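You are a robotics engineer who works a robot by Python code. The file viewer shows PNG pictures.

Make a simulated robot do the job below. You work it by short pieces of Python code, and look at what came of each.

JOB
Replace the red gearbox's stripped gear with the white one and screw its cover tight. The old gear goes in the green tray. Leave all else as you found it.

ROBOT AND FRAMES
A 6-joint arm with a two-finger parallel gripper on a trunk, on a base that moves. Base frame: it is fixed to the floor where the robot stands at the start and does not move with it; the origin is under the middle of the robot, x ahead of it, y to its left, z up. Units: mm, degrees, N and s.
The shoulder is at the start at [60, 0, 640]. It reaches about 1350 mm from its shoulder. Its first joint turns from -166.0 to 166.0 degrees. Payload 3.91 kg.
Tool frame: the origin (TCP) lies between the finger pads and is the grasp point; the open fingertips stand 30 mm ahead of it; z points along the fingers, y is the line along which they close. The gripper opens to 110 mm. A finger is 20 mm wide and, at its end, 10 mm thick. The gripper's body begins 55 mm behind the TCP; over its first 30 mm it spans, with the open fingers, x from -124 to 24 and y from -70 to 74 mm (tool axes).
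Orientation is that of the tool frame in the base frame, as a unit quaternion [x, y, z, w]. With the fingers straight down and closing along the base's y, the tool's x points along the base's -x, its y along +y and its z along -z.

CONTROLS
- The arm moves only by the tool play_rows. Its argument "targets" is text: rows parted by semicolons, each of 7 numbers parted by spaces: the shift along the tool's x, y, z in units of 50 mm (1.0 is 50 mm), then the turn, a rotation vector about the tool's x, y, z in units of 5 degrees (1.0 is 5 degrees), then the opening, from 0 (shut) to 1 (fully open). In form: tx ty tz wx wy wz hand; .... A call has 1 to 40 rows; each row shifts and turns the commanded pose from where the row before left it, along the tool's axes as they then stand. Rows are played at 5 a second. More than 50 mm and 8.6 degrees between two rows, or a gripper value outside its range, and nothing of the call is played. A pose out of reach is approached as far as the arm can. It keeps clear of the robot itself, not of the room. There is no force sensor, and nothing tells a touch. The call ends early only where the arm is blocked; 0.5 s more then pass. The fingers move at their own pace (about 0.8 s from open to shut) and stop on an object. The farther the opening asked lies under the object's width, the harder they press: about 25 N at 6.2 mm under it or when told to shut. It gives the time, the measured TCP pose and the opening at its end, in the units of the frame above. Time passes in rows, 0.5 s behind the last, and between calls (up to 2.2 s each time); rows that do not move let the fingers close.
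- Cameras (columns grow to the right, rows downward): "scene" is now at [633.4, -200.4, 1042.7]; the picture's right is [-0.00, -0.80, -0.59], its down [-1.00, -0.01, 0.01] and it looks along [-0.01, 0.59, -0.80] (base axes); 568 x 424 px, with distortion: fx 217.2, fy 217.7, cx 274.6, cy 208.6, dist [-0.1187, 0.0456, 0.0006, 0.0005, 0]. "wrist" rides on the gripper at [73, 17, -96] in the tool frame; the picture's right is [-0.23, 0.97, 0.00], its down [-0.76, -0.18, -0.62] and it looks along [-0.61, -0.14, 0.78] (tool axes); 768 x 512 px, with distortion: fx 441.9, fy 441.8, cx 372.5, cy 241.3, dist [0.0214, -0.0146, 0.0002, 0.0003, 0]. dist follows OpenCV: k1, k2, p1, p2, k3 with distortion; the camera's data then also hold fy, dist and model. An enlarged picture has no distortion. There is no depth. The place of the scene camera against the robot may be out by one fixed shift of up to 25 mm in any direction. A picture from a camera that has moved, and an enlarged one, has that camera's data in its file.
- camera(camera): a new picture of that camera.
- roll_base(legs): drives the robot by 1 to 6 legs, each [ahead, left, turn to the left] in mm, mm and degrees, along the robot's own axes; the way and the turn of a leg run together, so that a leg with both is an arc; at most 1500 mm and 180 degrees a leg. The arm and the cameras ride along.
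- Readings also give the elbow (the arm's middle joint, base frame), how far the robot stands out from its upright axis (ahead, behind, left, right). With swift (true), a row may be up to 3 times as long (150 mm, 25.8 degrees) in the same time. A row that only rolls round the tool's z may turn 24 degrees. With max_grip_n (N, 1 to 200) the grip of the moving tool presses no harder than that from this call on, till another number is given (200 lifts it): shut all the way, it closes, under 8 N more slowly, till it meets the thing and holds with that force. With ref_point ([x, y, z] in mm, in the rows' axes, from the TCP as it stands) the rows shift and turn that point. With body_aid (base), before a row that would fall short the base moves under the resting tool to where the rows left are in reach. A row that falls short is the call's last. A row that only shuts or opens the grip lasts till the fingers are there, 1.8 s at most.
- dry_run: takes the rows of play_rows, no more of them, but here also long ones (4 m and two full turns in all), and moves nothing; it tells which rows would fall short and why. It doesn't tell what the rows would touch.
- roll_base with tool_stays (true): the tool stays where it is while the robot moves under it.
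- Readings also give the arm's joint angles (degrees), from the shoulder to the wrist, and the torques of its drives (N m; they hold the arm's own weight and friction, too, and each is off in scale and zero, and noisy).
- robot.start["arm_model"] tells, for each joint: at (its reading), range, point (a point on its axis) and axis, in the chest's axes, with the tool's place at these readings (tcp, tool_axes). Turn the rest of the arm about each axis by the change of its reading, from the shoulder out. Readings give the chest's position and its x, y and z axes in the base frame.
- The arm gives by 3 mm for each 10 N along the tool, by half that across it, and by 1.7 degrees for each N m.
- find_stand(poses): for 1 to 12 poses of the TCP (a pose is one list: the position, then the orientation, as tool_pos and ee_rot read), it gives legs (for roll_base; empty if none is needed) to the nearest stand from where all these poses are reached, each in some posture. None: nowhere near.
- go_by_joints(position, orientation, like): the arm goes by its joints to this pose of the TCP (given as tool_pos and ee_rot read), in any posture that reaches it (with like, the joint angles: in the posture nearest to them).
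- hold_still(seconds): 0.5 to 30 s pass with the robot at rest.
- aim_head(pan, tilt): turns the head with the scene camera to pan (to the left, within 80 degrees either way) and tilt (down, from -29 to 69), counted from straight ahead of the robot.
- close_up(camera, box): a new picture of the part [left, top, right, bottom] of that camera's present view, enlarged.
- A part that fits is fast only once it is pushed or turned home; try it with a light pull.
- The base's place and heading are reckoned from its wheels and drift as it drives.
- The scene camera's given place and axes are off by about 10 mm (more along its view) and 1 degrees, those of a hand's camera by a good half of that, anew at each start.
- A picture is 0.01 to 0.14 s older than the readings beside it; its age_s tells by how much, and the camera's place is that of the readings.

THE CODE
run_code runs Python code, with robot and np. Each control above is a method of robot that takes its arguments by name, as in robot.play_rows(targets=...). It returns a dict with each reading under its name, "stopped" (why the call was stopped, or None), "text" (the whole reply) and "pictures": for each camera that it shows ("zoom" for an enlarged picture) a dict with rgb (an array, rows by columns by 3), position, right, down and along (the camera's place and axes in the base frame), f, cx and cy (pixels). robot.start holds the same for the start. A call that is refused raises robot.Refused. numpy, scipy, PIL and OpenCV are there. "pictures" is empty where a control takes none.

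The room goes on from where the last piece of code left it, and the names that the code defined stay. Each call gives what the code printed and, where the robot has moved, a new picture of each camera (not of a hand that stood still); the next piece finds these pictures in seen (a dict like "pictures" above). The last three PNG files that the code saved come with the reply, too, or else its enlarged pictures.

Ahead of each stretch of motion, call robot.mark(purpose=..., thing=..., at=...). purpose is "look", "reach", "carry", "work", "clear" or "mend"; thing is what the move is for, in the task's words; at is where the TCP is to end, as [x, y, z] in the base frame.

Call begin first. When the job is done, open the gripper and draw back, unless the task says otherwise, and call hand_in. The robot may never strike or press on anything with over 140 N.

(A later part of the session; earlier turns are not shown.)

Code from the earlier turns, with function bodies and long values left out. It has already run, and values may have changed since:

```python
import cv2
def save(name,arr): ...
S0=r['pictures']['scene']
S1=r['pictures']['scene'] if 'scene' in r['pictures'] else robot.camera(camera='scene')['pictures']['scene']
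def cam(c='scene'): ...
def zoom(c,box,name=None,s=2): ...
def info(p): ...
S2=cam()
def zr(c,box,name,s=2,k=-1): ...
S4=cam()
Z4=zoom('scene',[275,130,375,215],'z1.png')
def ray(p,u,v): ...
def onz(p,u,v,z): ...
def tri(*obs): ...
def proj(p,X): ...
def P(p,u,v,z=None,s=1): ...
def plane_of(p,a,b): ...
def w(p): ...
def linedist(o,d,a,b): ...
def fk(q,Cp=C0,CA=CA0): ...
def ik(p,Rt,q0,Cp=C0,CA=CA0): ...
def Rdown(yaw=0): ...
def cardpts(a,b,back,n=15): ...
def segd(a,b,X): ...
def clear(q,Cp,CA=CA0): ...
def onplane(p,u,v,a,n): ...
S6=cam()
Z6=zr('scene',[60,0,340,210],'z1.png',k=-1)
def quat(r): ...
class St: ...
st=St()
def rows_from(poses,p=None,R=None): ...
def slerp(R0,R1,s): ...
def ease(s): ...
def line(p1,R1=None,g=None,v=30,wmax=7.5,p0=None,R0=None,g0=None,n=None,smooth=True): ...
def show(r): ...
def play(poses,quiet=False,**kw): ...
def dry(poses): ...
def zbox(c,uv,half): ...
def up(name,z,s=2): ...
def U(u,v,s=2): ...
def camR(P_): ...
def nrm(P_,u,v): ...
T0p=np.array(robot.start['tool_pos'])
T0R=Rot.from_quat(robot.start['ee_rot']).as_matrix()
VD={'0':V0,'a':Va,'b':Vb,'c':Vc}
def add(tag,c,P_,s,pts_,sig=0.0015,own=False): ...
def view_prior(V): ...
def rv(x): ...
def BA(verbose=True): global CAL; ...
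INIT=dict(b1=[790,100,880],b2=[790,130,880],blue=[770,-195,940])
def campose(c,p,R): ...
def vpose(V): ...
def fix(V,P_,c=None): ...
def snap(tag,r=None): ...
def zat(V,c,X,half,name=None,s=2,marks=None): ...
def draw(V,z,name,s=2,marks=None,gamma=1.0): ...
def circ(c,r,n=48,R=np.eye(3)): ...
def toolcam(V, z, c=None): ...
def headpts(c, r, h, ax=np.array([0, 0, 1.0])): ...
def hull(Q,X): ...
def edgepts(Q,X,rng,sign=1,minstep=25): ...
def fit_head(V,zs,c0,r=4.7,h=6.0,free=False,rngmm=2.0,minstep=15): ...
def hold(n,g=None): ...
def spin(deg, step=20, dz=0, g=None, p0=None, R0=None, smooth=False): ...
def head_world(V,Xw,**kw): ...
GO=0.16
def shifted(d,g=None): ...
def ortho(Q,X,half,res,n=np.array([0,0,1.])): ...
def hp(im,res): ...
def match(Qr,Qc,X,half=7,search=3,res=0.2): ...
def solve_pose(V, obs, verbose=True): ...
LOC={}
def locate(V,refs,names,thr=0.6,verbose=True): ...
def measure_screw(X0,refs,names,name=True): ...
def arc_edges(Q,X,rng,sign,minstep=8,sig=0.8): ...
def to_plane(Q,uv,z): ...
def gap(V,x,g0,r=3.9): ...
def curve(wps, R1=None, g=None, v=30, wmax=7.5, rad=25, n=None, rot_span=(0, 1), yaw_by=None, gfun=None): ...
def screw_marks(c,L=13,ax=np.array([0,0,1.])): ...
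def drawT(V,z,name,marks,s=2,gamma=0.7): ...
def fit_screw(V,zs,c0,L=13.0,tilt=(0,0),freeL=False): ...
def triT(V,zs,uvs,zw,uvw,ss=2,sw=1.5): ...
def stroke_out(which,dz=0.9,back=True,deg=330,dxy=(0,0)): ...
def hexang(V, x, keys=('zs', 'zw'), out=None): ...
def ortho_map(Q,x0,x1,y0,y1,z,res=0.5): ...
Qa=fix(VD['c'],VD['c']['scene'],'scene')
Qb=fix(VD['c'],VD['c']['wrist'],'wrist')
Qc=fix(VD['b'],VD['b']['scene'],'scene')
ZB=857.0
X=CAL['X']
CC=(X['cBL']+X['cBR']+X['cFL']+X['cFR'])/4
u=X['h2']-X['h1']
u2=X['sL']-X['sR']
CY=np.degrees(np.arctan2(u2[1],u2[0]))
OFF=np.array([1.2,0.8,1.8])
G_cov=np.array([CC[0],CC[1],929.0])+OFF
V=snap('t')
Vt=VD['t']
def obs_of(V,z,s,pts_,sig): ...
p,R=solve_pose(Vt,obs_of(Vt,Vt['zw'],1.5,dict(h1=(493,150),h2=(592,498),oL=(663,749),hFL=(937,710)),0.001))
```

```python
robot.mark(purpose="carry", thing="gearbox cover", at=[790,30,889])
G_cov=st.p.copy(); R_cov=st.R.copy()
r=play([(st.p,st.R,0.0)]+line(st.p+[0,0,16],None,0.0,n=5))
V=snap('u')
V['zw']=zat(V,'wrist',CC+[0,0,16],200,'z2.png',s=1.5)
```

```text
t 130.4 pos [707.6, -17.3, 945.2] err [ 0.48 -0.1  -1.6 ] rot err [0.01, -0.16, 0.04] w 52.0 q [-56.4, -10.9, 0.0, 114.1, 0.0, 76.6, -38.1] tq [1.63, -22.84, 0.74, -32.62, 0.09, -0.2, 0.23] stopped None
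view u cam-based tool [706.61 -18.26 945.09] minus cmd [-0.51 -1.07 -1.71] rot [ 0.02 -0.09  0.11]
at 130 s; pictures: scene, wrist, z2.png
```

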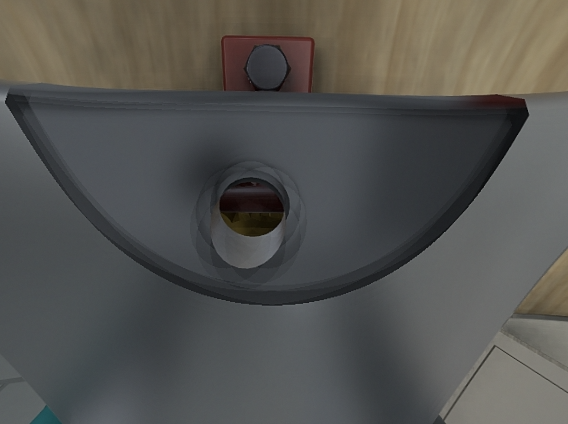

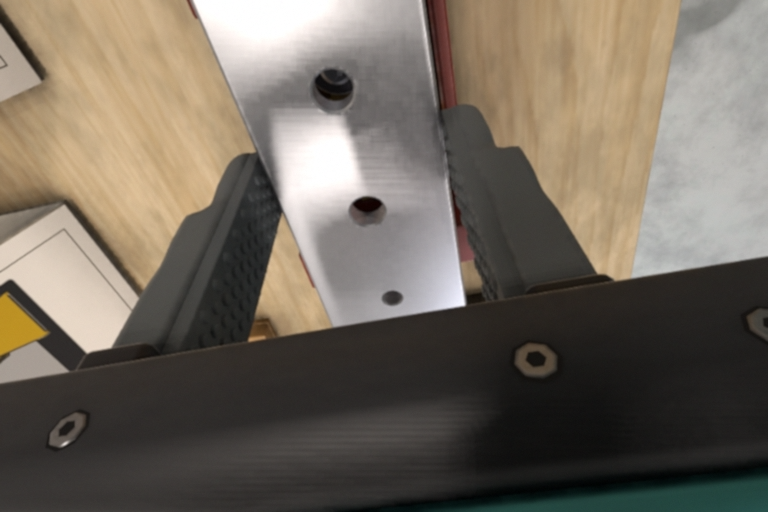

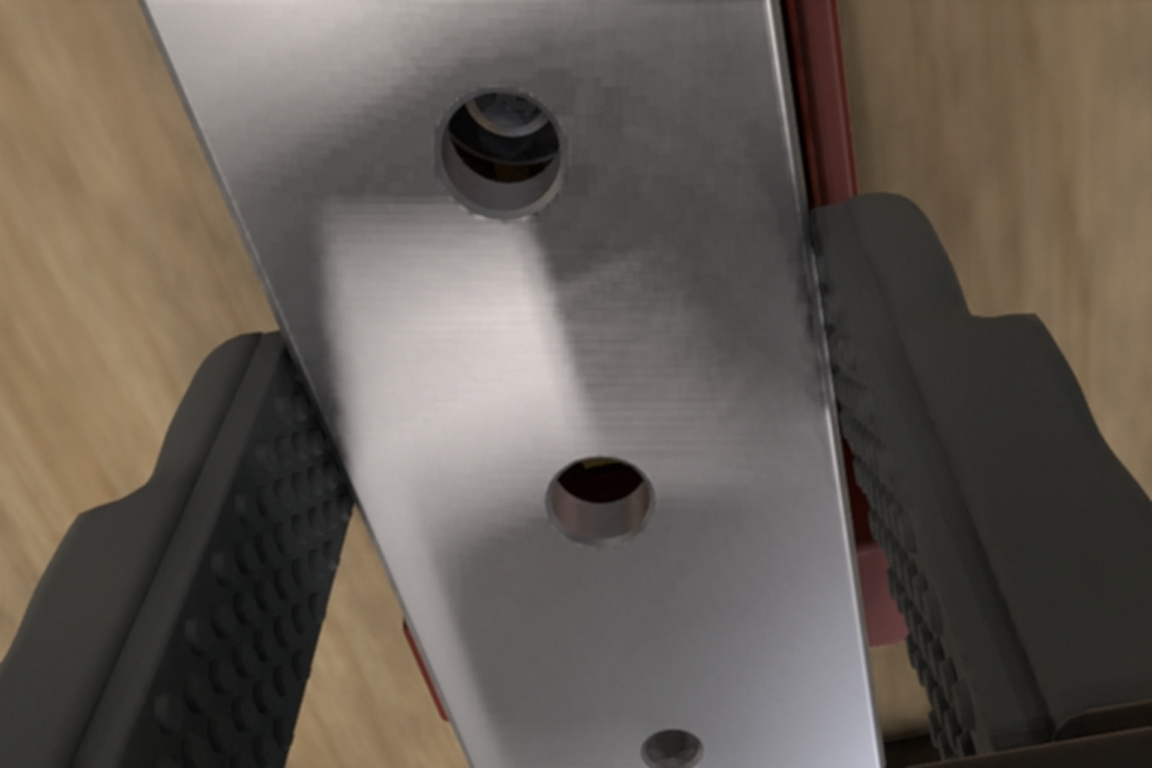

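```python
PARK=np.array([790.,30.,888.5])+OFF
r=play(curve([[st.p[0]+8,st.p[1]+5,955],[PARK[0],PARK[1],955],PARK+[0,0,9]],None,v=22,rad=25))
V=snap('v')
```

```text
t 132.8 pos [791.1, 31.2, 898.3] err [-0.1  0.4 -1. ] rot err [0.01, -0.16, 0.04] w 52.0 q [-51.9, -1.5, 0.0, 109.9, 0.0, 71.4, -42.6] tq [1.29, -36.36, 0.18, -31.22, 0.06, -0.32, 0.21] stopped None
view v cam-based tool [792.42  30.17 897.64] minus cmd [ 1.22 -0.63 -1.66] rot [ 0.05 -0.17  0.05]
at 133 s; pictures: scene, wrist
```

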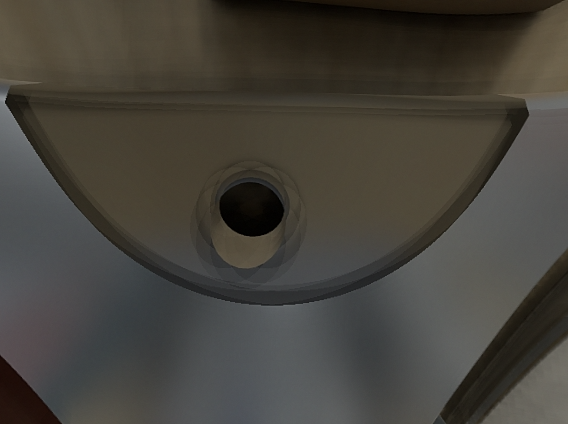

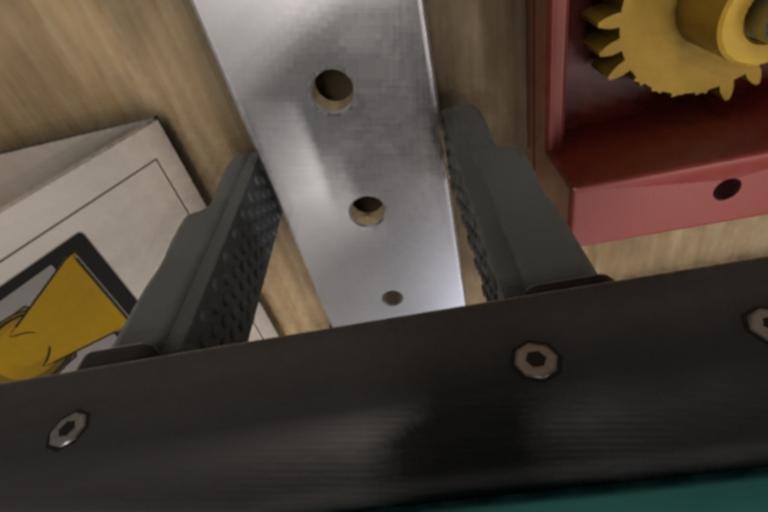

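```python
r=play(line(st.p+[0,0,-9.5],n=4))
```

```text
t 133.9 pos [791.4, 30.2, 890.1] err [ 0.2 -0.6  0.3] rot err [0.01, -0.16, 0.04] w 52.0 q [-52.0, -1.3, 0.0, 110.6, -0.1, 70.5, -42.5] tq [1.73, -33.44, 0.29, -26.73, 0.35, -0.16, 0.08] stopped None
at 134 s; pictures: scene, wrist
```

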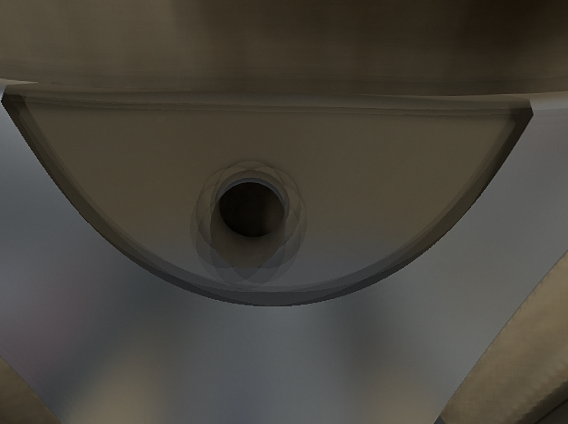

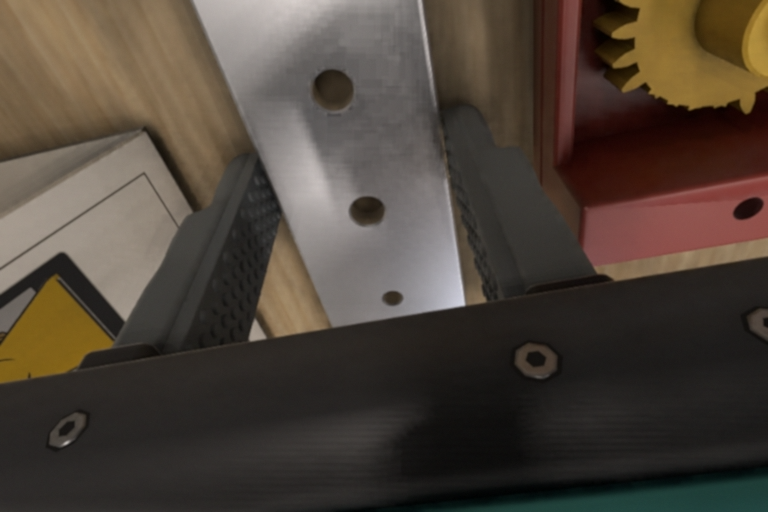

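```python
ZB=858.5; PARK=st.p+[0,0,1.6]
def fix0(P_):
    p,R=CAL['T']['0']; lp=T0R.T@(P_['position']-T0p); lR=T0R.T@camR(P_)
    cp=p+R@(lp+lR@CAL['ms'][:3])+CAL['d']; cR=R@lR@rv(CAL['ms'][3:]); Q=dict(P_); Q.update(position=cp,right=cR[:,0],down=cR[:,1],along=cR[:,2]); return Q
S4c,S1c,Z4c,S2c,S0c,S6c,Z6c=[fix0(x) for x in (S4,S1,Z4,S2,S0,S6,Z6)]
def P(p,u,v,z=None,s=1): return onz(p,*U(u,v,s),ZB if z is None else z)
print('card3 5-corner',tri((S1c,793/2.5,120/2.5),(S4c,677/2.5,777/2.5)),'node',tri((S1c,1003/2.5,267/2.5),(S4c,888/2.5,762/2.5)))
print('card3 foot',P(S4c,363,1049,s=2.5),P(S1c,493,520,s=2.5),P(S4c,443,467,s=2.5),P(S4c,600,540,s=2.5))
print('gb card',P(S2c,198,211),P(S4c,557,435,s=2.5))
print('back corner',P(Z4c,805,378,s=2),P(Z4c,400,0,s=2),P(Z4c,870,655,s=2),P(S4c,972,848,s=2.5))
print('gear',P(Z4c,532,207,ZB+30,s=2),P(Z4c,440,260,s=2))
print('tray',P(Z4c,195,372,s=2),P(Z4c,208,765,s=2),P(Z4c,515,588,ZB+2,s=2),[P(Z4c,295,312,ZB+h_,s=2) for h_ in (20,25,30)])
print('key',P(Z4c,790,430,ZB+15,s=2),P(Z4c,672,432,ZB+15,s=2))
n=np.array([-0.075,0.997,0]); a=P(S4c,363,1049,s=2.5)
print('edge',[onplane(S4c,u/2.5,v/2.5,a,n) for u,v in [(700,690),(1400,5)]])
# top-left corner of the gearbox card (same size as the front card), seen in Z6
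a=P(S2c,198,211); print('gb top-left',onplane(S6c,155,30,a,n))
```

```text
card3 5-corner (array([ 705.96, -427.45,  984.51]), [0.51, 0.51]) node (array([ 713.83, -523.88,  984.66]), [0.46, 0.46])
card3 foot [ 635.64 -426.58  858.5 ] [ 637.57 -426.24  858.5 ] [ 829.48 -407.98  858.5 ] [ 826.73 -494.26  858.5 ]
gb card [827.42 -35.39 858.5 ] [ 875.74 -459.99  858.5 ]
back corner [1164.36 -915.8   858.5 ] [1151.97 -682.51  858.5 ] [1055.78 -922.32  858.5 ] [ 666.25 -956.42  858.5 ]
gear [1057.6  -683.25  888.5 ] [1064.3  -689.35  858.5 ]
tray [ 969.95 -593.59  858.5 ] [ 880.83 -594.47  858.5 ] [ 972.28 -704.23  860.5 ] [array([ 977.88, -600.72,  878.5 ]), array([ 970.45, -593.95,  883.5 ]), array([ 963.01, -587.17,  888.5 ])]
key [1097.98 -853.88  873.5 ] [1049.99 -772.18  873.5 ]
edge [array([ 719.86, -420.25,  997.98]), array([ 775.83, -416.04, 1102.84])]
gb top-left [ 972.35  -24.49 1123.99]
at 134 s; pictures: none, as the robot has not moved
```

```python
robot.mark(purpose="clear", thing="gearbox cover", at=[790,30,950])
play([(PARK,st.R,0.0),(PARK,st.R,0.55)],quiet=True)
H2=CAL['X']['h2'].copy(); H1=CAL['X']['h1'].copy()
robot.mark(purpose="reach", thing="stripped gear", at=[H2[0],H2[1],918])
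r=play(curve([[st.p[0],st.p[1],965],[H2[0]+OFF[0],H2[1]+OFF[1],968]],None,v=25,rad=30,gfun=lambda s:0.55 if s<0.35 else 0.34))
V=snap('w')
V['zs']=zat(V,'scene',[H2[0],H2[1]-8,880],130,'z1.png')
V['zw']=zat(V,'wrist',[H2[0],H2[1]-8,880],150,'z2.png',s=1.5)
```

```text
t 137.0 pos [706.7, -3.9, 967.2] err [ 0.71 -0.6  -0.8 ] rot err [-0.0, 0.0, 0.12] w 37.5 q [-57.4, -10.0, 0.0, 111.0, -0.1, 78.9, -37.1] tq [1.08, -22.42, 0.49, -31.02, 0.23, -0.2, 0.23] stopped None
view w cam-based tool [706.83  -3.99 965.91] minus cmd [ 0.83 -0.7  -2.09] rot [-0.06 -0.19  0.07]
at 137 s; pictures: scene, wrist, z1.png, z2.png
```

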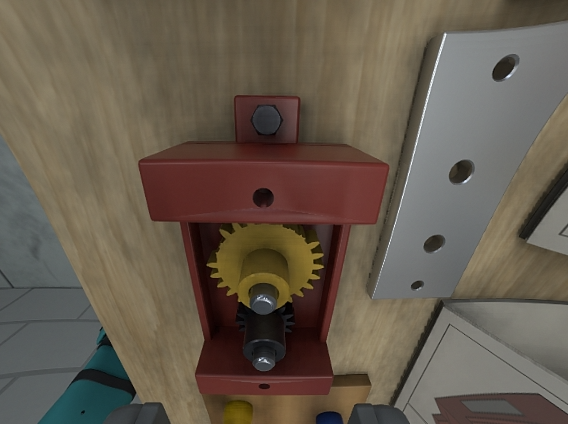

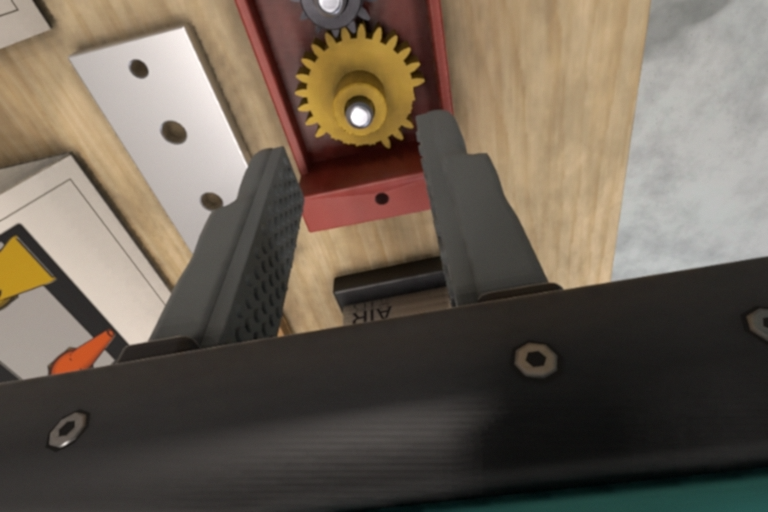

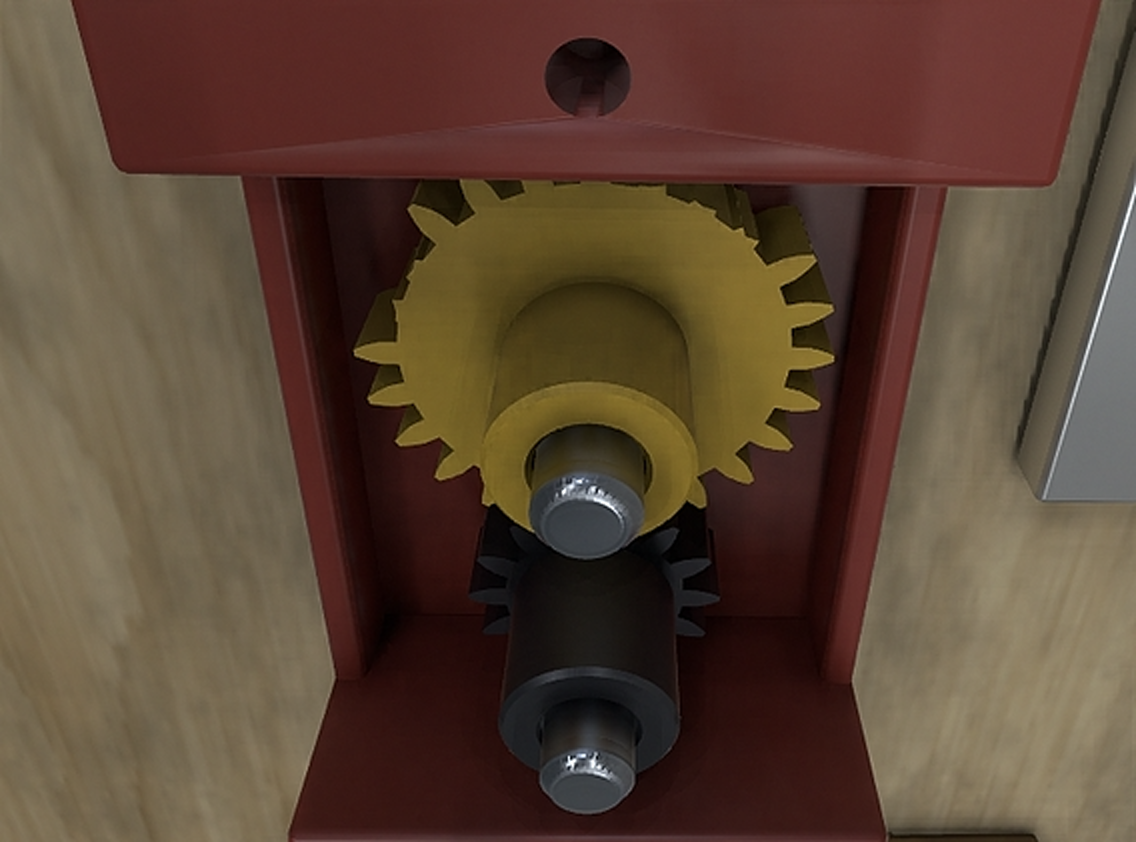

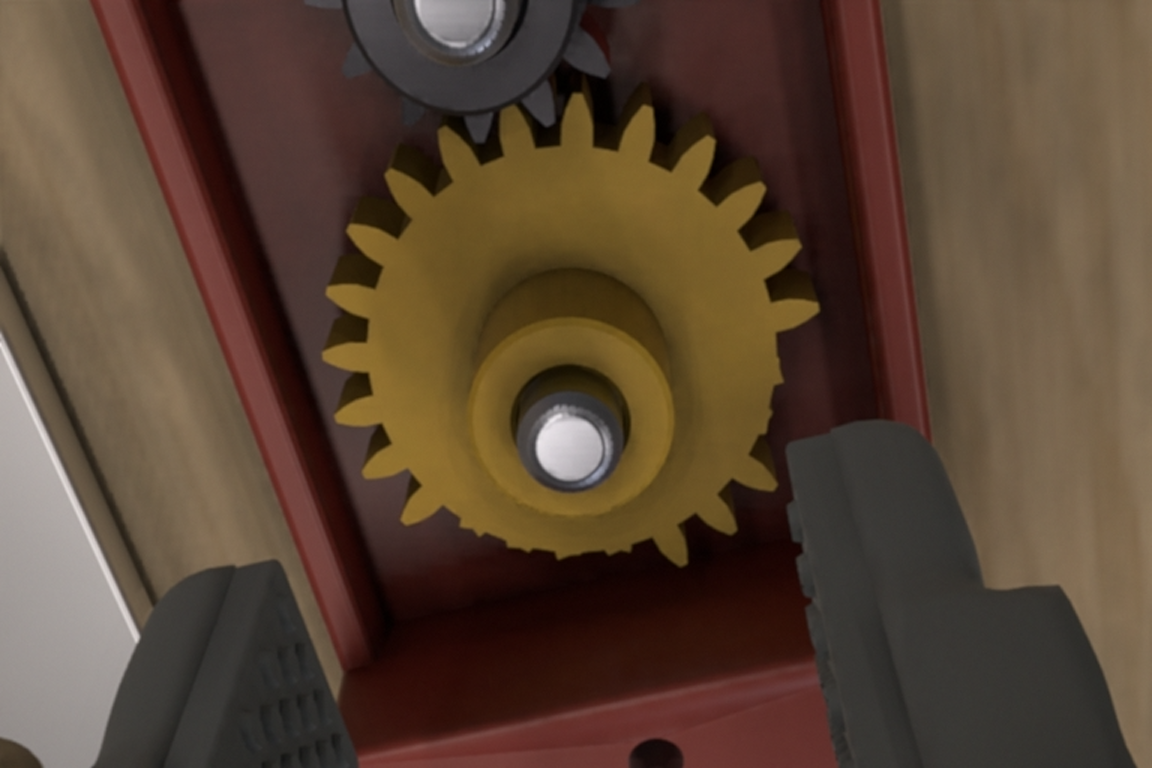

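```python
Vw=VD['w']
add('w','scene',Vw['zs'],2,dict(sh2=(584,527),hub=(590,463),tL=(588,77),sh1=(586,787),tip=(354,353)),0.0025)
add('w','wrist',Vw['zw'],1.5,dict(sh2=(570,448),hub=(572,416),sh1=(452,9),tip=(819,307)),0.001)
add('w','wrist',Vw['wrist'],1,dict(tL=(382,198.5),hFL=(430,209)),0.002) if False else add('w','wrist',Vw['wrist'],1,dict(tL=(382,198.5)),0.002)
add('w','scene',Vw['scene'],1,dict(hFL=(139,160),hFR=(197,393),hBR=(332,393)),0.005)
add('t','wrist',Vt['zw'],1.5,dict(h1=(493,150),h2=(592,498),oL=(663,749),hFL=(937,710),sh1=(493,141),sh2=(593,487)),0.001)
INIT.update(sh1=[708,-42,902],sh2=[704.8,-4,902],hub=[704.8,-4,895],tL=[701.6,35,897],tip=[679,-5,880]); CAL['X']['oL']=np.array([701.6,35,905.6])
def reBA(v=False):
    BA(v); CAL['T'].update({k:w_ for k,w_ in LOC.items() if k not in CAL['T']})
reBA()
for k in ('sh1','sh2','hub','tL','tip','h1','h2','oL','oR'): print(k,CAL['X'][k])
print(CAL['T']['w'][0]-Vw['cp'])
X=CAL['X']; Qs=fix(Vw,Vw['zs']); Qw=fix(Vw,Vw['zw'])
def dia(Q,a,b,z,s): return np.linalg.norm(onz(Q,*U(*a,s),z)-onz(Q,*U(*b,s),z))
print('hub dia',dia(Qw,(469,416),(675,416),X['hub'][2],1.5),'bore',dia(Qw,(513,420),(629,420),X['hub'][2],1.5),'shaft',dia(Qw,(517,440),(624,440),X['sh2'][2]-1,1.5),'shaft top',dia(Qw,(536,448),(604,448),X['sh2'][2],1.5))
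zt=X['tip'][2]
im=ortho(Qw,np.array([X['sh2'][0],X['sh2'][1]-0,zt]),30,0.08)
for nm,c0,pp in (('gear',X['sh2'],[(819,307),(801,247),(765,187),(713,140),(649,107),(577,94),(508,105),(443,127),(389,171),(349,227),(327,291),(323,357)]),('pinion',X['sh1'],[(607,74),(549,124),(479,141),(410,122),(346,75)])):
    for uv in pp:
        d=onz(Qw,*U(*uv,1.5),zt)-c0; a=np.degrees(np.arctan2(d[1],d[0])); print(nm,round(np.hypot(*d[:2]),2),round(a,1),round(a%(15 if nm=='gear' else 360/14),1))
```

```text
sh1 [708.48 -41.93 902.75]
sh2 [705.06  -4.02 903.34]
hub [705.1   -4.37 895.91]
tL [701.97  34.66 898.15]
tip [679.44  -6.29 881.24]
h1 [708.23 -42.26 905.6 ]
h2 [705.08  -4.07 905.73]
oL [702.04  34.82 905.94]
oR [710.49 -71.08 905.99]
[-0.46 -0.96 -2.44]
hub dia 19.979549829700368 bore 11.267357772109696 shaft 10.051687896116093 shaft top 6.365660942398146
gear 25.78 -175.0 5.0
gear 25.74 -160.9 4.1
gear 25.82 -145.5 4.5
gear 25.78 -130.4 4.6
gear 25.88 -115.2 4.8
gear 25.91 -99.9 5.1
gear 25.62 -85.1 4.9
gear 26.01 -70.5 4.5
gear 25.94 -55.6 4.4
gear 25.97 -40.5 4.5
gear 25.94 -25.4 4.6
gear 25.93 -10.3 4.7
pinion 15.58 134.6 6.0
pinion 15.37 108.3 5.4
pinion 15.25 82.1 5.0
pinion 14.98 56.5 5.1
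pinion 15.32 29.8 4.1
at 137 s; pictures: none, as the robot has not moved
```

```python
SH=np.array([705.07,-4.1])
G_gear=np.r_[SH,918.9]+np.array([0.7,0.95,2.1])
r=play(line(G_gear,None,0.3,v=18)+[(G_gear,st.R,0.0)])
V=snap('x'); V['zw']=zoom('wrist',[240,60,480,220],'z2.png',s=1.5)
robot.mark(purpose="carry", thing="stripped gear", at=[935,-650,912])
r=play(line(G_gear+[0,0,50],None,0.0,v=12))
V=snap('y'); V['zw']=zoom('wrist',[240,40,480,200],'z3.png',s=1.5)
```

```text
t 138.7 pos [704.9, -3.8, 919.0] err [-0.87 -0.65 -2.  ] rot err [-0.06, -0.41, 0.2] w 18.4 q [-57.7, -9.4, 0.0, 115.3, -0.5, 73.8, -36.7] tq [1.2, -23.65, 0.71, -29.81, 0.23, -0.18, 0.22] stopped None
view x cam-based tool [705.53  -3.41 918.67] minus cmd [-0.24 -0.26 -2.33] rot [-0.13 -0.45  0.1 ]
t 140.5 pos [705.4, -2.5, 969.9] err [-0.37  0.65 -1.1 ] rot err [-0.06, -0.41, 0.2] w 18.4 q [-57.7, -10.1, 0.0, 110.8, -0.4, 79.1, -36.8] tq [1.31, -22.41, 0.33, -31.04, 0.07, -0.15, 0.19] stopped None
view y cam-based tool [705.12  -3.03 968.58] minus cmd [-0.65  0.12 -2.42] rot [-0.2  -0.5   0.09]
at 140 s; pictures: scene, wrist, z2.png, z3.png
```

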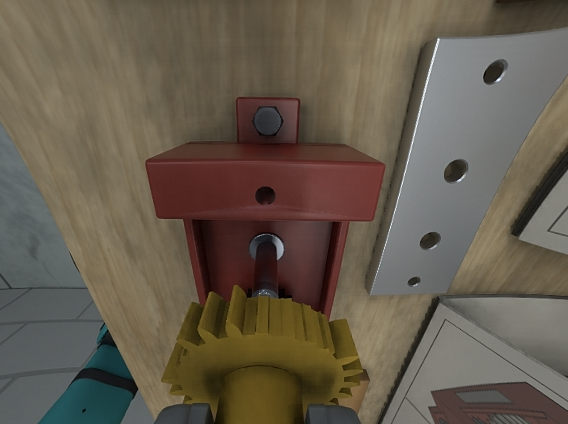

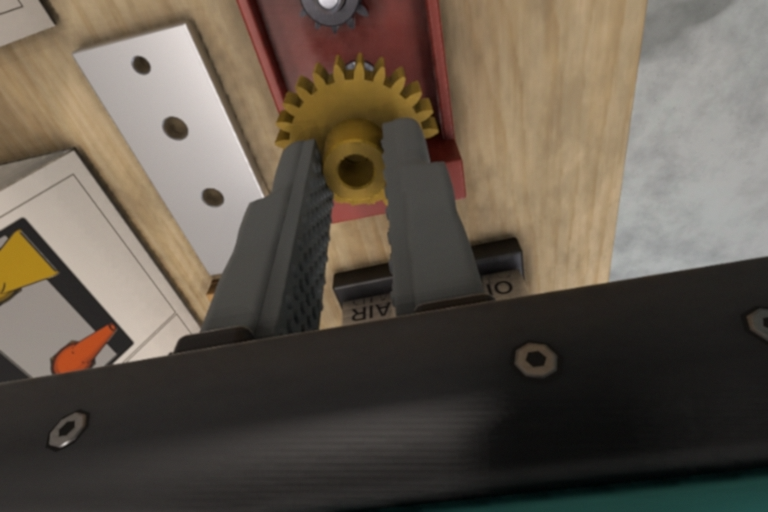

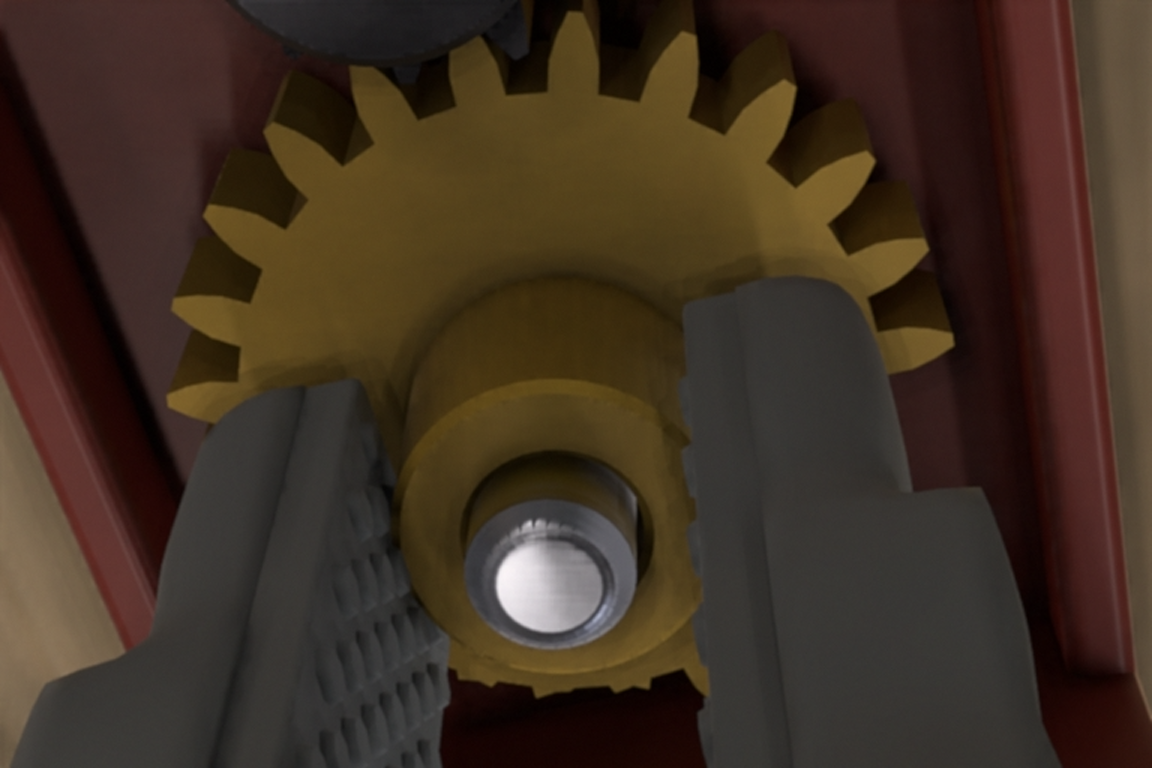

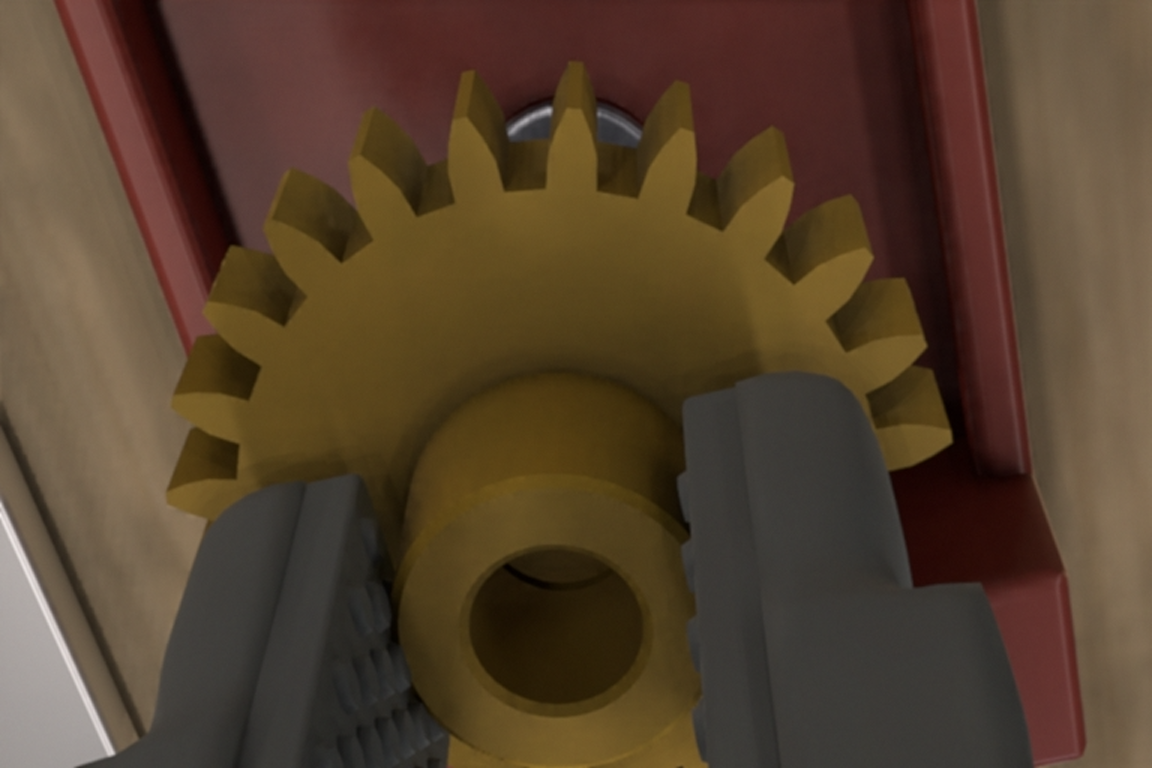

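```python
Vy=VD['y']; Vy['zs']=zoom('scene',[140,190,400,424],'z1.png')
CP=np.array(st.last['chest position']); CA=np.array(st.last['chest axes']).T
def cardpts(a,b,H=306,n=20):
    a=np.array(a,float);b=np.array(b,float)
    d=(b-a)/np.linalg.norm(b-a); nb=np.array([-d[1],d[0],0]); nb*=np.sign(nb[0]); up_=nb*0.5+np.array([0,0,0.866])
    return np.array([a+(b-a)*s+up_*H*t for s in np.linspace(0,1,60) for t in np.linspace(0,1,n)])
OBS=np.vstack([cardpts([636,-426,ZB],[668,-855,ZB]),cardpts([827,-37,ZB],[866,-465,ZB]),cardpts([849,12,ZB],[817,440,ZB])])
edge=np.array([[600-(y+200)*0.08,y,z] for y in np.arange(-880,400,20) for z in (770,858)])
def handpts():
    P_=[[x,y,z] for x in (-24,24) for y in (-70,0,70) for z in (-55,-90)]+[[85,17,-96],[60,17,-70],[-124,0,-130],[-100,0,-65],[-68,0,3],[26,0,50],[-26,0,50],[0,26,50],[0,-26,50]]
    return np.array(P_,float)
def check(poses,every=1):
    q=np.array(st.last['joint angles'],float); worst=[1e9,1e9,1e9]; qs=[]
    for p,R,g in poses[::every]:
        q,e=ik(p,R,q,CP,CA); qs.append(q); c=clear(q,CP,CA); hp_=(R@handpts().T).T+p
        dh=np.linalg.norm(hp_[:,None]-OBS[None],axis=2).min()
        worst=np.minimum(worst,[c[0],c[1],dh])
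    qs=np.array(qs); print('min clearance forearm, upper arm, hand',worst,'\nq min',qs.min(0),'\nq max',qs.max(0))
path=curve([[715,-30,1060],[830,-380,1215],[945,-650,1215]],None,v=42,rad=110)
print(len(path)); check(path); dry(path)
```

```text
28
min clearance forearm, upper arm, hand [197.67  91.94  45.69] 
q min [ -57.06  -18.72    0.     75.93    0.08   79.64 -119.79] 
q max [ 25.38  -0.89   0.   110.23   0.12 105.67 -37.39]
every row is in reach
at 140 s; pictures: scene, wrist, z1.png
```

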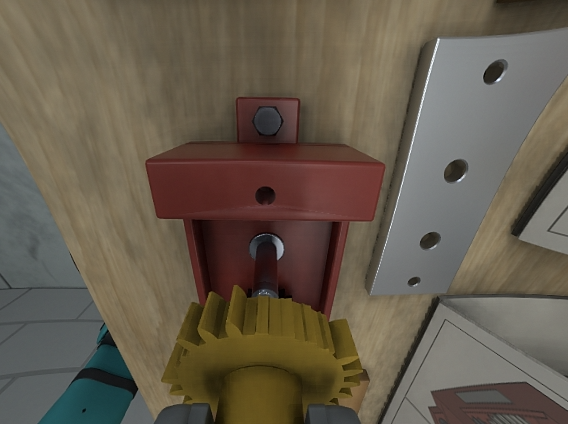

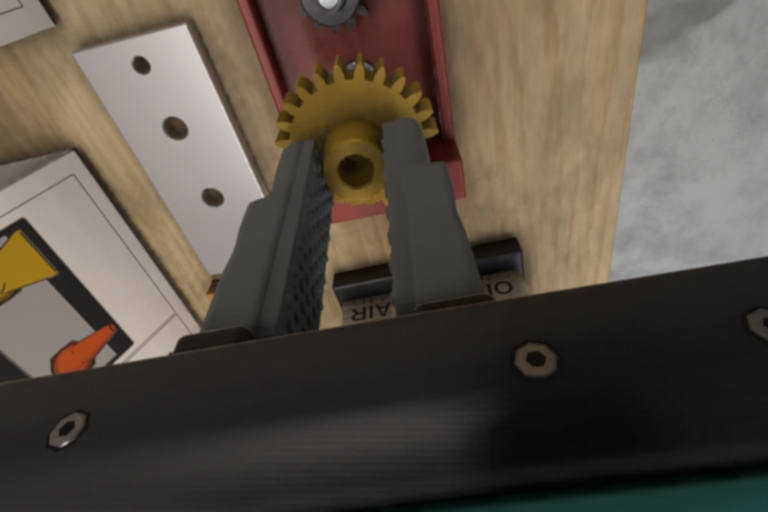

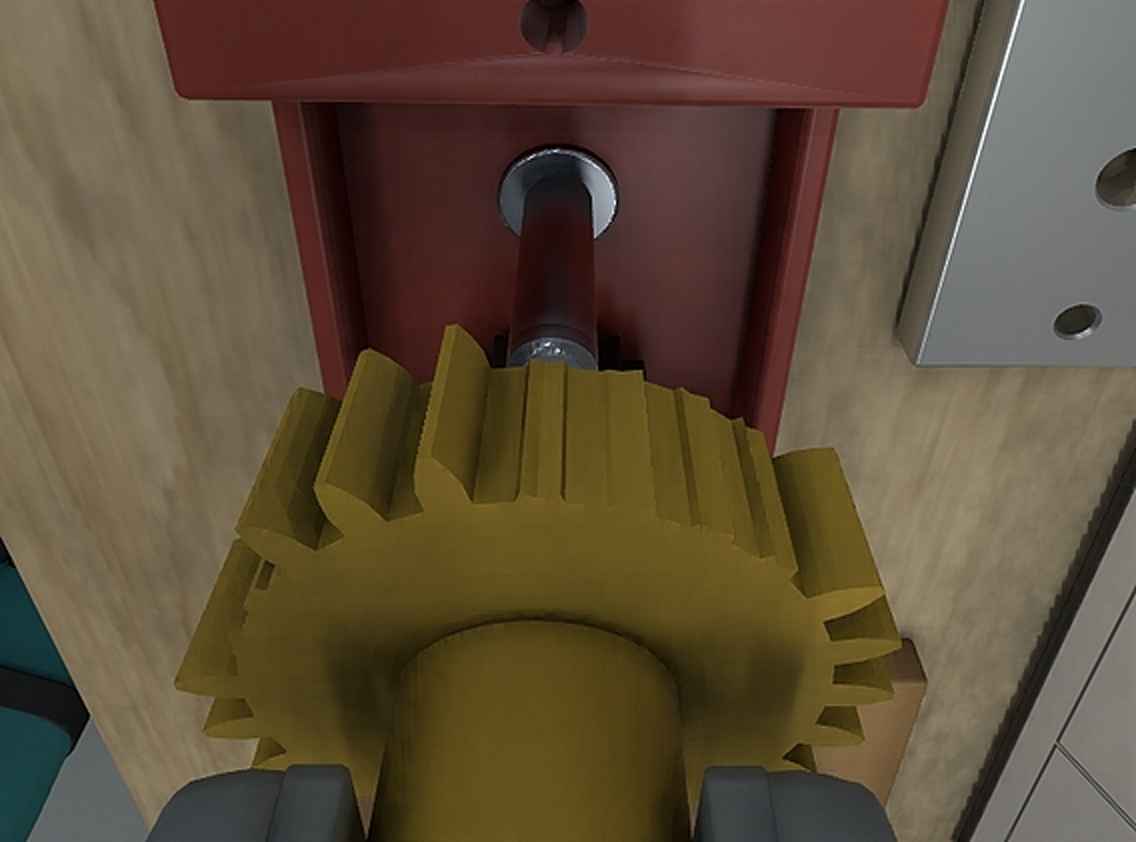

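```python
r=play(path)
V=snap('z')
save('z1.png',cv2.resize(V['scene']['rgb'],None,fx=2,fy=2,interpolation=cv2.INTER_CUBIC))
```

```text
t 147.1 pos [944.1, -652.0, 1213.5] err [-0.9 -2.  -1.5] rot err [0.1, -0.4, 0.2] w 18.4 q [25.6, -1.6, 0.0, 76.6, 0.2, 104.5, -120.0] tq [1.2, -34.18, 0.4, -28.65, 0.14, -0.21, 0.26] stopped None
view z cam-based tool [ 943.72 -651.58 1210.96] minus cmd [-1.28 -1.58 -4.04] rot [-0.05 -0.44  0.09]
at 147 s; pictures: scene, wrist, z1.png
```

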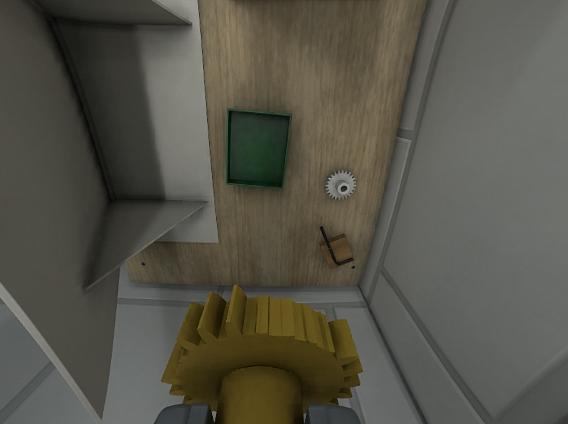

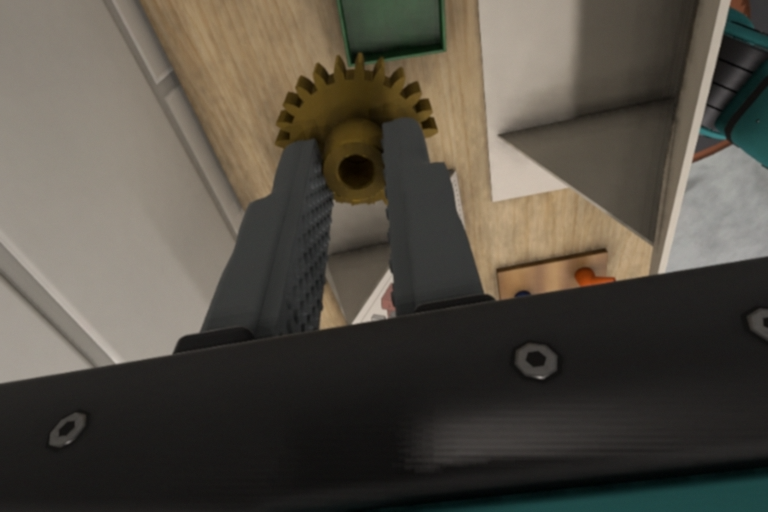

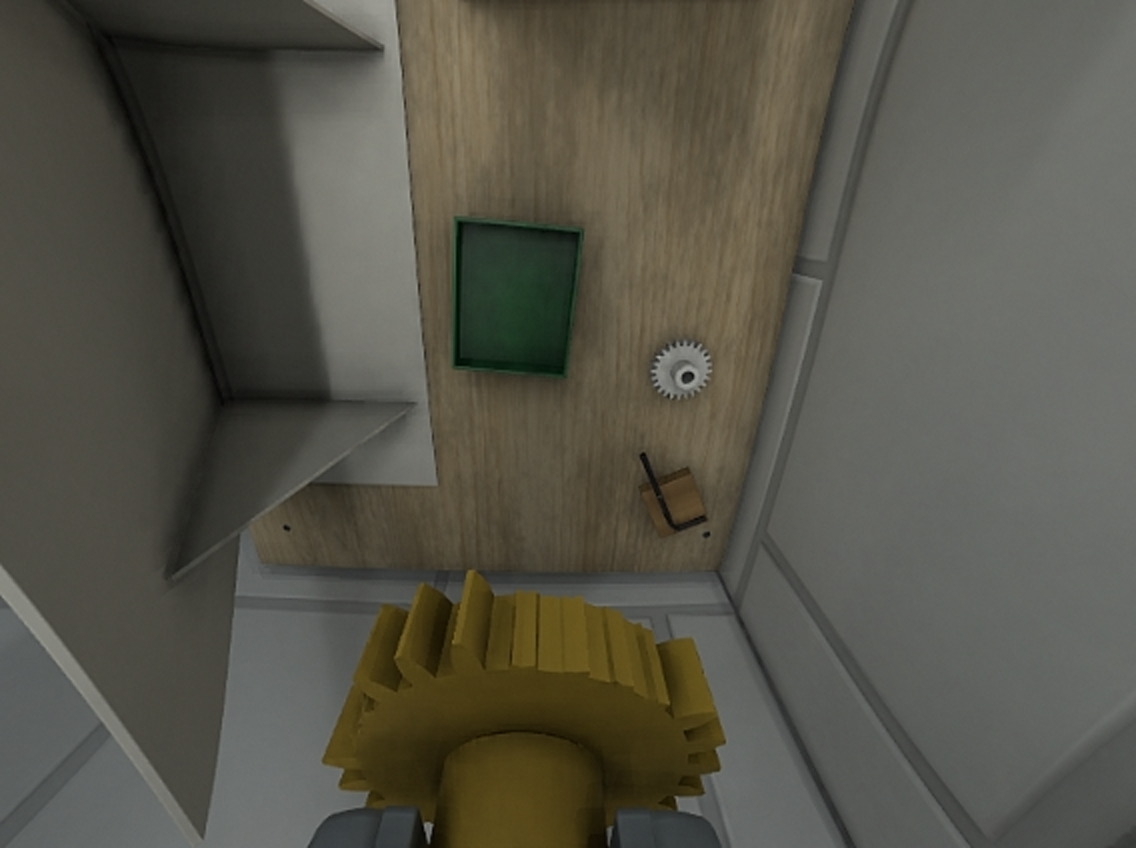

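```python
Vz=VD['z']; Qs=fix(Vz,Vz['scene'],'scene'); Qw=fix(Vz,Vz['wrist'],'wrist')
Vz['zs']=zoom('scene',[200,90,390,280],'z1.png')
Vz['zs2']=zoom('scene',[0,250,200,424],'z2.png')
Vz['zw']=zoom('wrist',[470,0,768,280],'z3.png',s=1.5)
```

```text
at 147 s; pictures: z1.png, z2.png, z3.png
```

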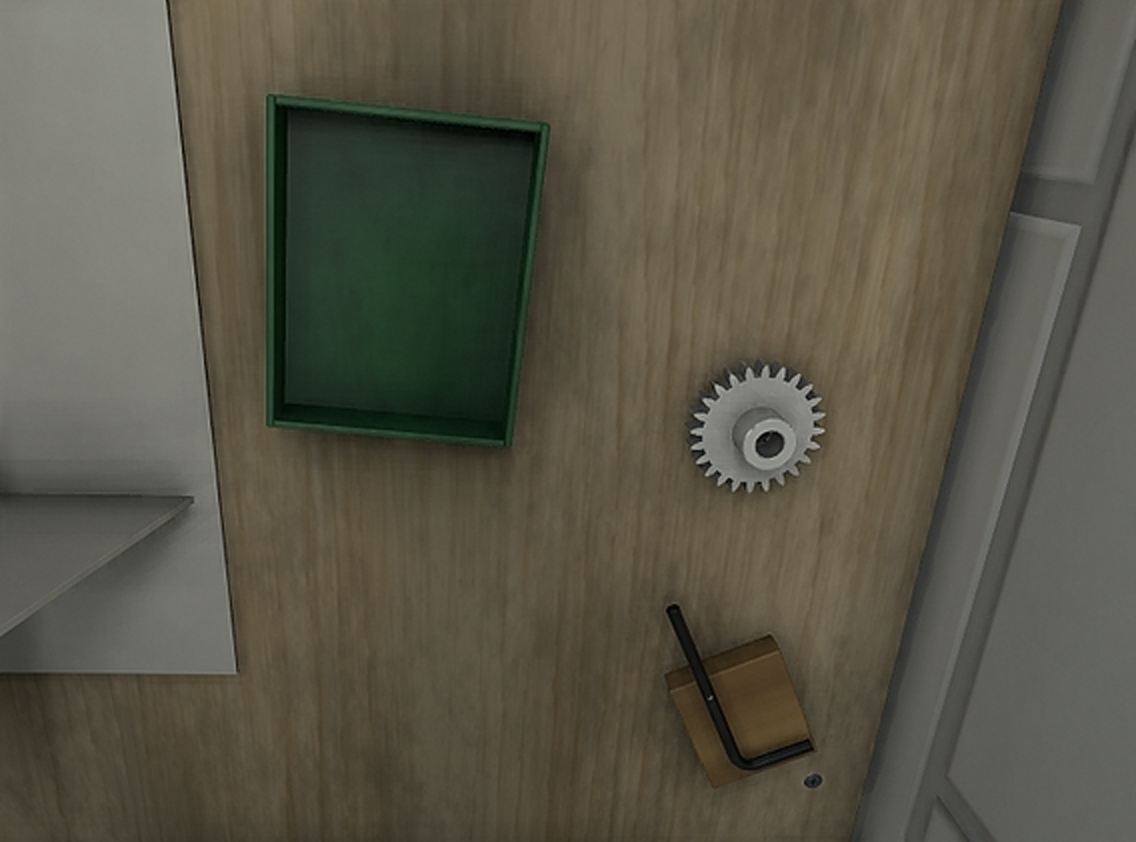

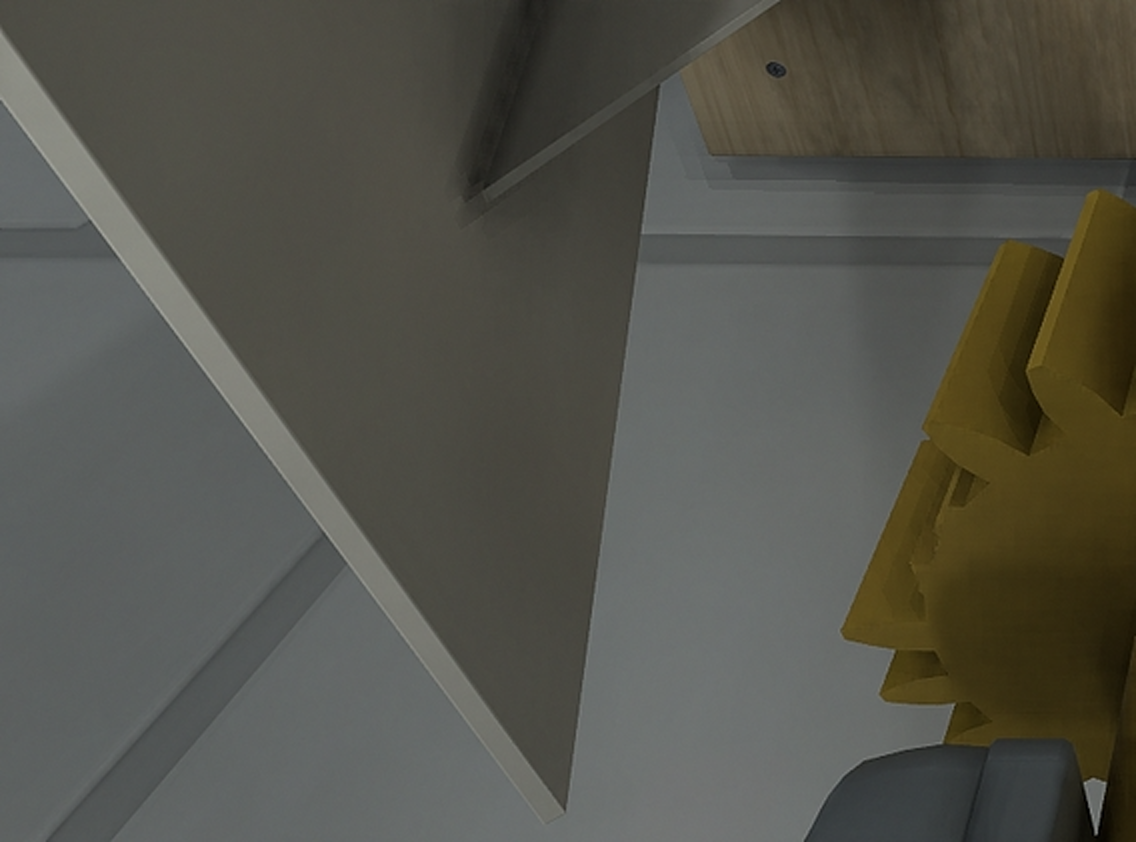

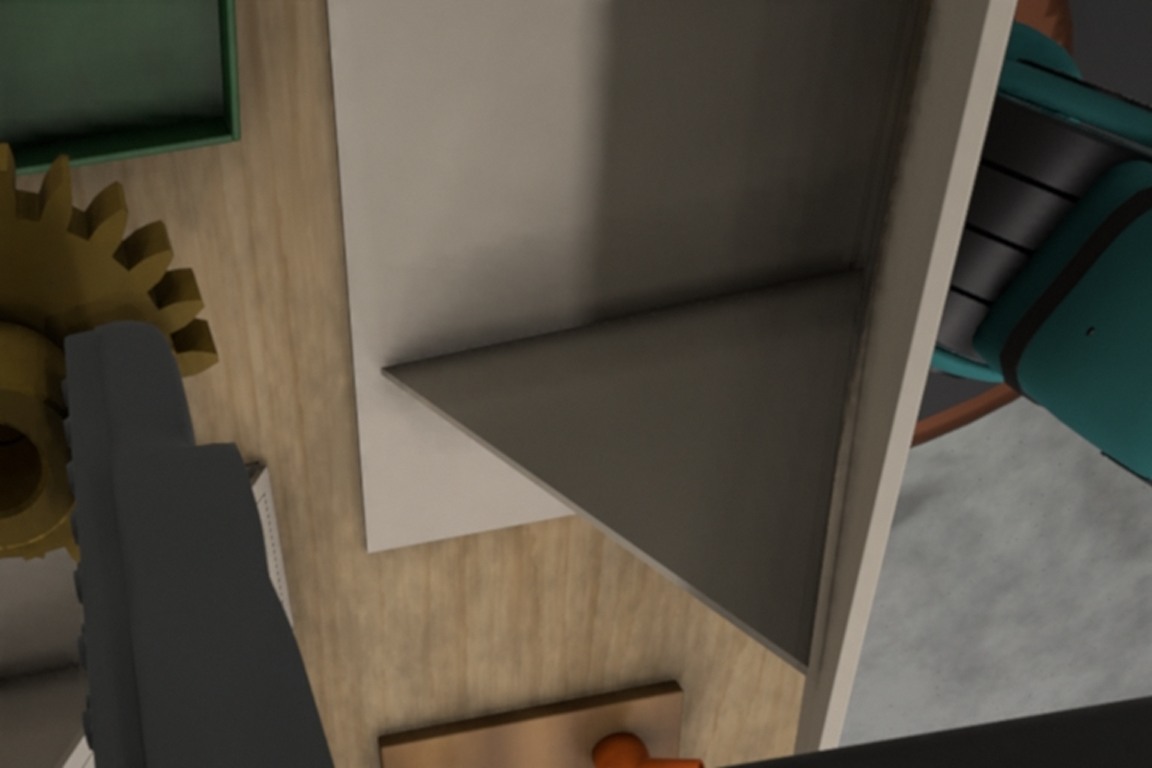

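```python
A=fix(Vz,Vz['zs']); B=fix(Vz,Vz['zs2']); Cw=fix(Vz,Vz['zw'])
o1,n1=plane_of(B,U(0,100),U(546,823)); o2,n2=plane_of(Cw,U(1018,0,1.5),U(839,745,1.5))
dl=np.cross(n1,n2); dl/=np.linalg.norm(dl)
for y in (-420,-600,-850):
    print('top edge',np.linalg.solve(np.array([n1,n2,[0,1,0]]),[n1@o1,n2@o2,y]))
print('corner',onplane(B,*U(546,823),o2,n2))
print('tray corner',tri((A,*U(268,96)),(Cw,*U(240,140,1.5))))
for h_ in (25,):
    print('tray rim',[onz(A,*U(*uv),ZB+h_) for uv in ((268,96),(550,124),(511,447),(268,427))])
print('tray floor',[onz(A,*U(*uv),ZB+2) for uv in ((289,110),(533,135),(505,420),(285,402))])
print('white',onz(A,*U(769,444),ZB+27),tri((A,*U(769,444)),(Z4c,*U(532,207))))
print('back edge',onz(A,*U(1060,0),ZB),onz(A,*U(852,842),ZB))
print('key',[onz(A,*U(*uv),ZB+17) for uv in ((673,607),(743,763),(811,745))])
print('plate',onz(A,*U(236,673),ZB+2),onz(Cw,*U(368,551,1.5),ZB+2),'gb card corner',onz(Cw,*U(262,465,1.5),ZB+2))
# gear thickness in hand
Qt=toolcam(Vy,Vy['zs']); Qtw=toolcam(Vy,Vy['zw'])
for uv in ((428,457),(453,325)):
    o,d=ray(Qt,*U(*uv)); a=d[:2]@d[:2]; b=2*o[:2]@d[:2]; c=o[:2]@o[:2]-26**2; t=(-b-np.sqrt(b*b-4*a*c))/2/a; print('tooth in tool',o+t*d)
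```

```text
top edge [ 787.68 -420.   1124.82]
top edge [ 801.84 -600.   1123.52]
top edge [ 821.5  -850.   1121.72]
corner [ 820.14 -832.67 1121.84]
tray corner (array([ 879.01, -592.48,  882.43]), [0.05, 0.05])
tray rim [array([ 879.16, -592.46,  883.5 ]), array([ 968.26, -591.17,  883.5 ]), array([ 969.04, -700.27,  883.5 ]), array([ 880.28, -701.53,  883.5 ])]
tray floor [array([ 881.81, -596.24,  860.5 ]), array([ 964.94, -595.33,  860.5 ]), array([ 967.43, -697.5 ,  860.5 ]), array([ 882.3 , -698.88,  860.5 ])]
white [1062.75 -688.9   885.5 ] (array([1062.85, -688.6 ,  885.78]), [0.3, 0.3])
back edge [1131.71 -537.03  858.5 ] [1163.62 -896.56  858.5 ]
key [array([1044.19, -765.17,  875.5 ]), array([1090.98, -840.81,  875.5 ]), array([1118.8 , -828.14,  875.5 ])]
plate [ 863.08 -825.17  860.5 ] [ 828.45 -408.85  860.5 ] gb card corner [ 872.5  -457.59  860.5 ]
tooth in tool [-25.35   5.78  37.1 ]
tooth in tool [-25.3    6.    47.09]
at 147 s; pictures: none, as the robot has not moved
```

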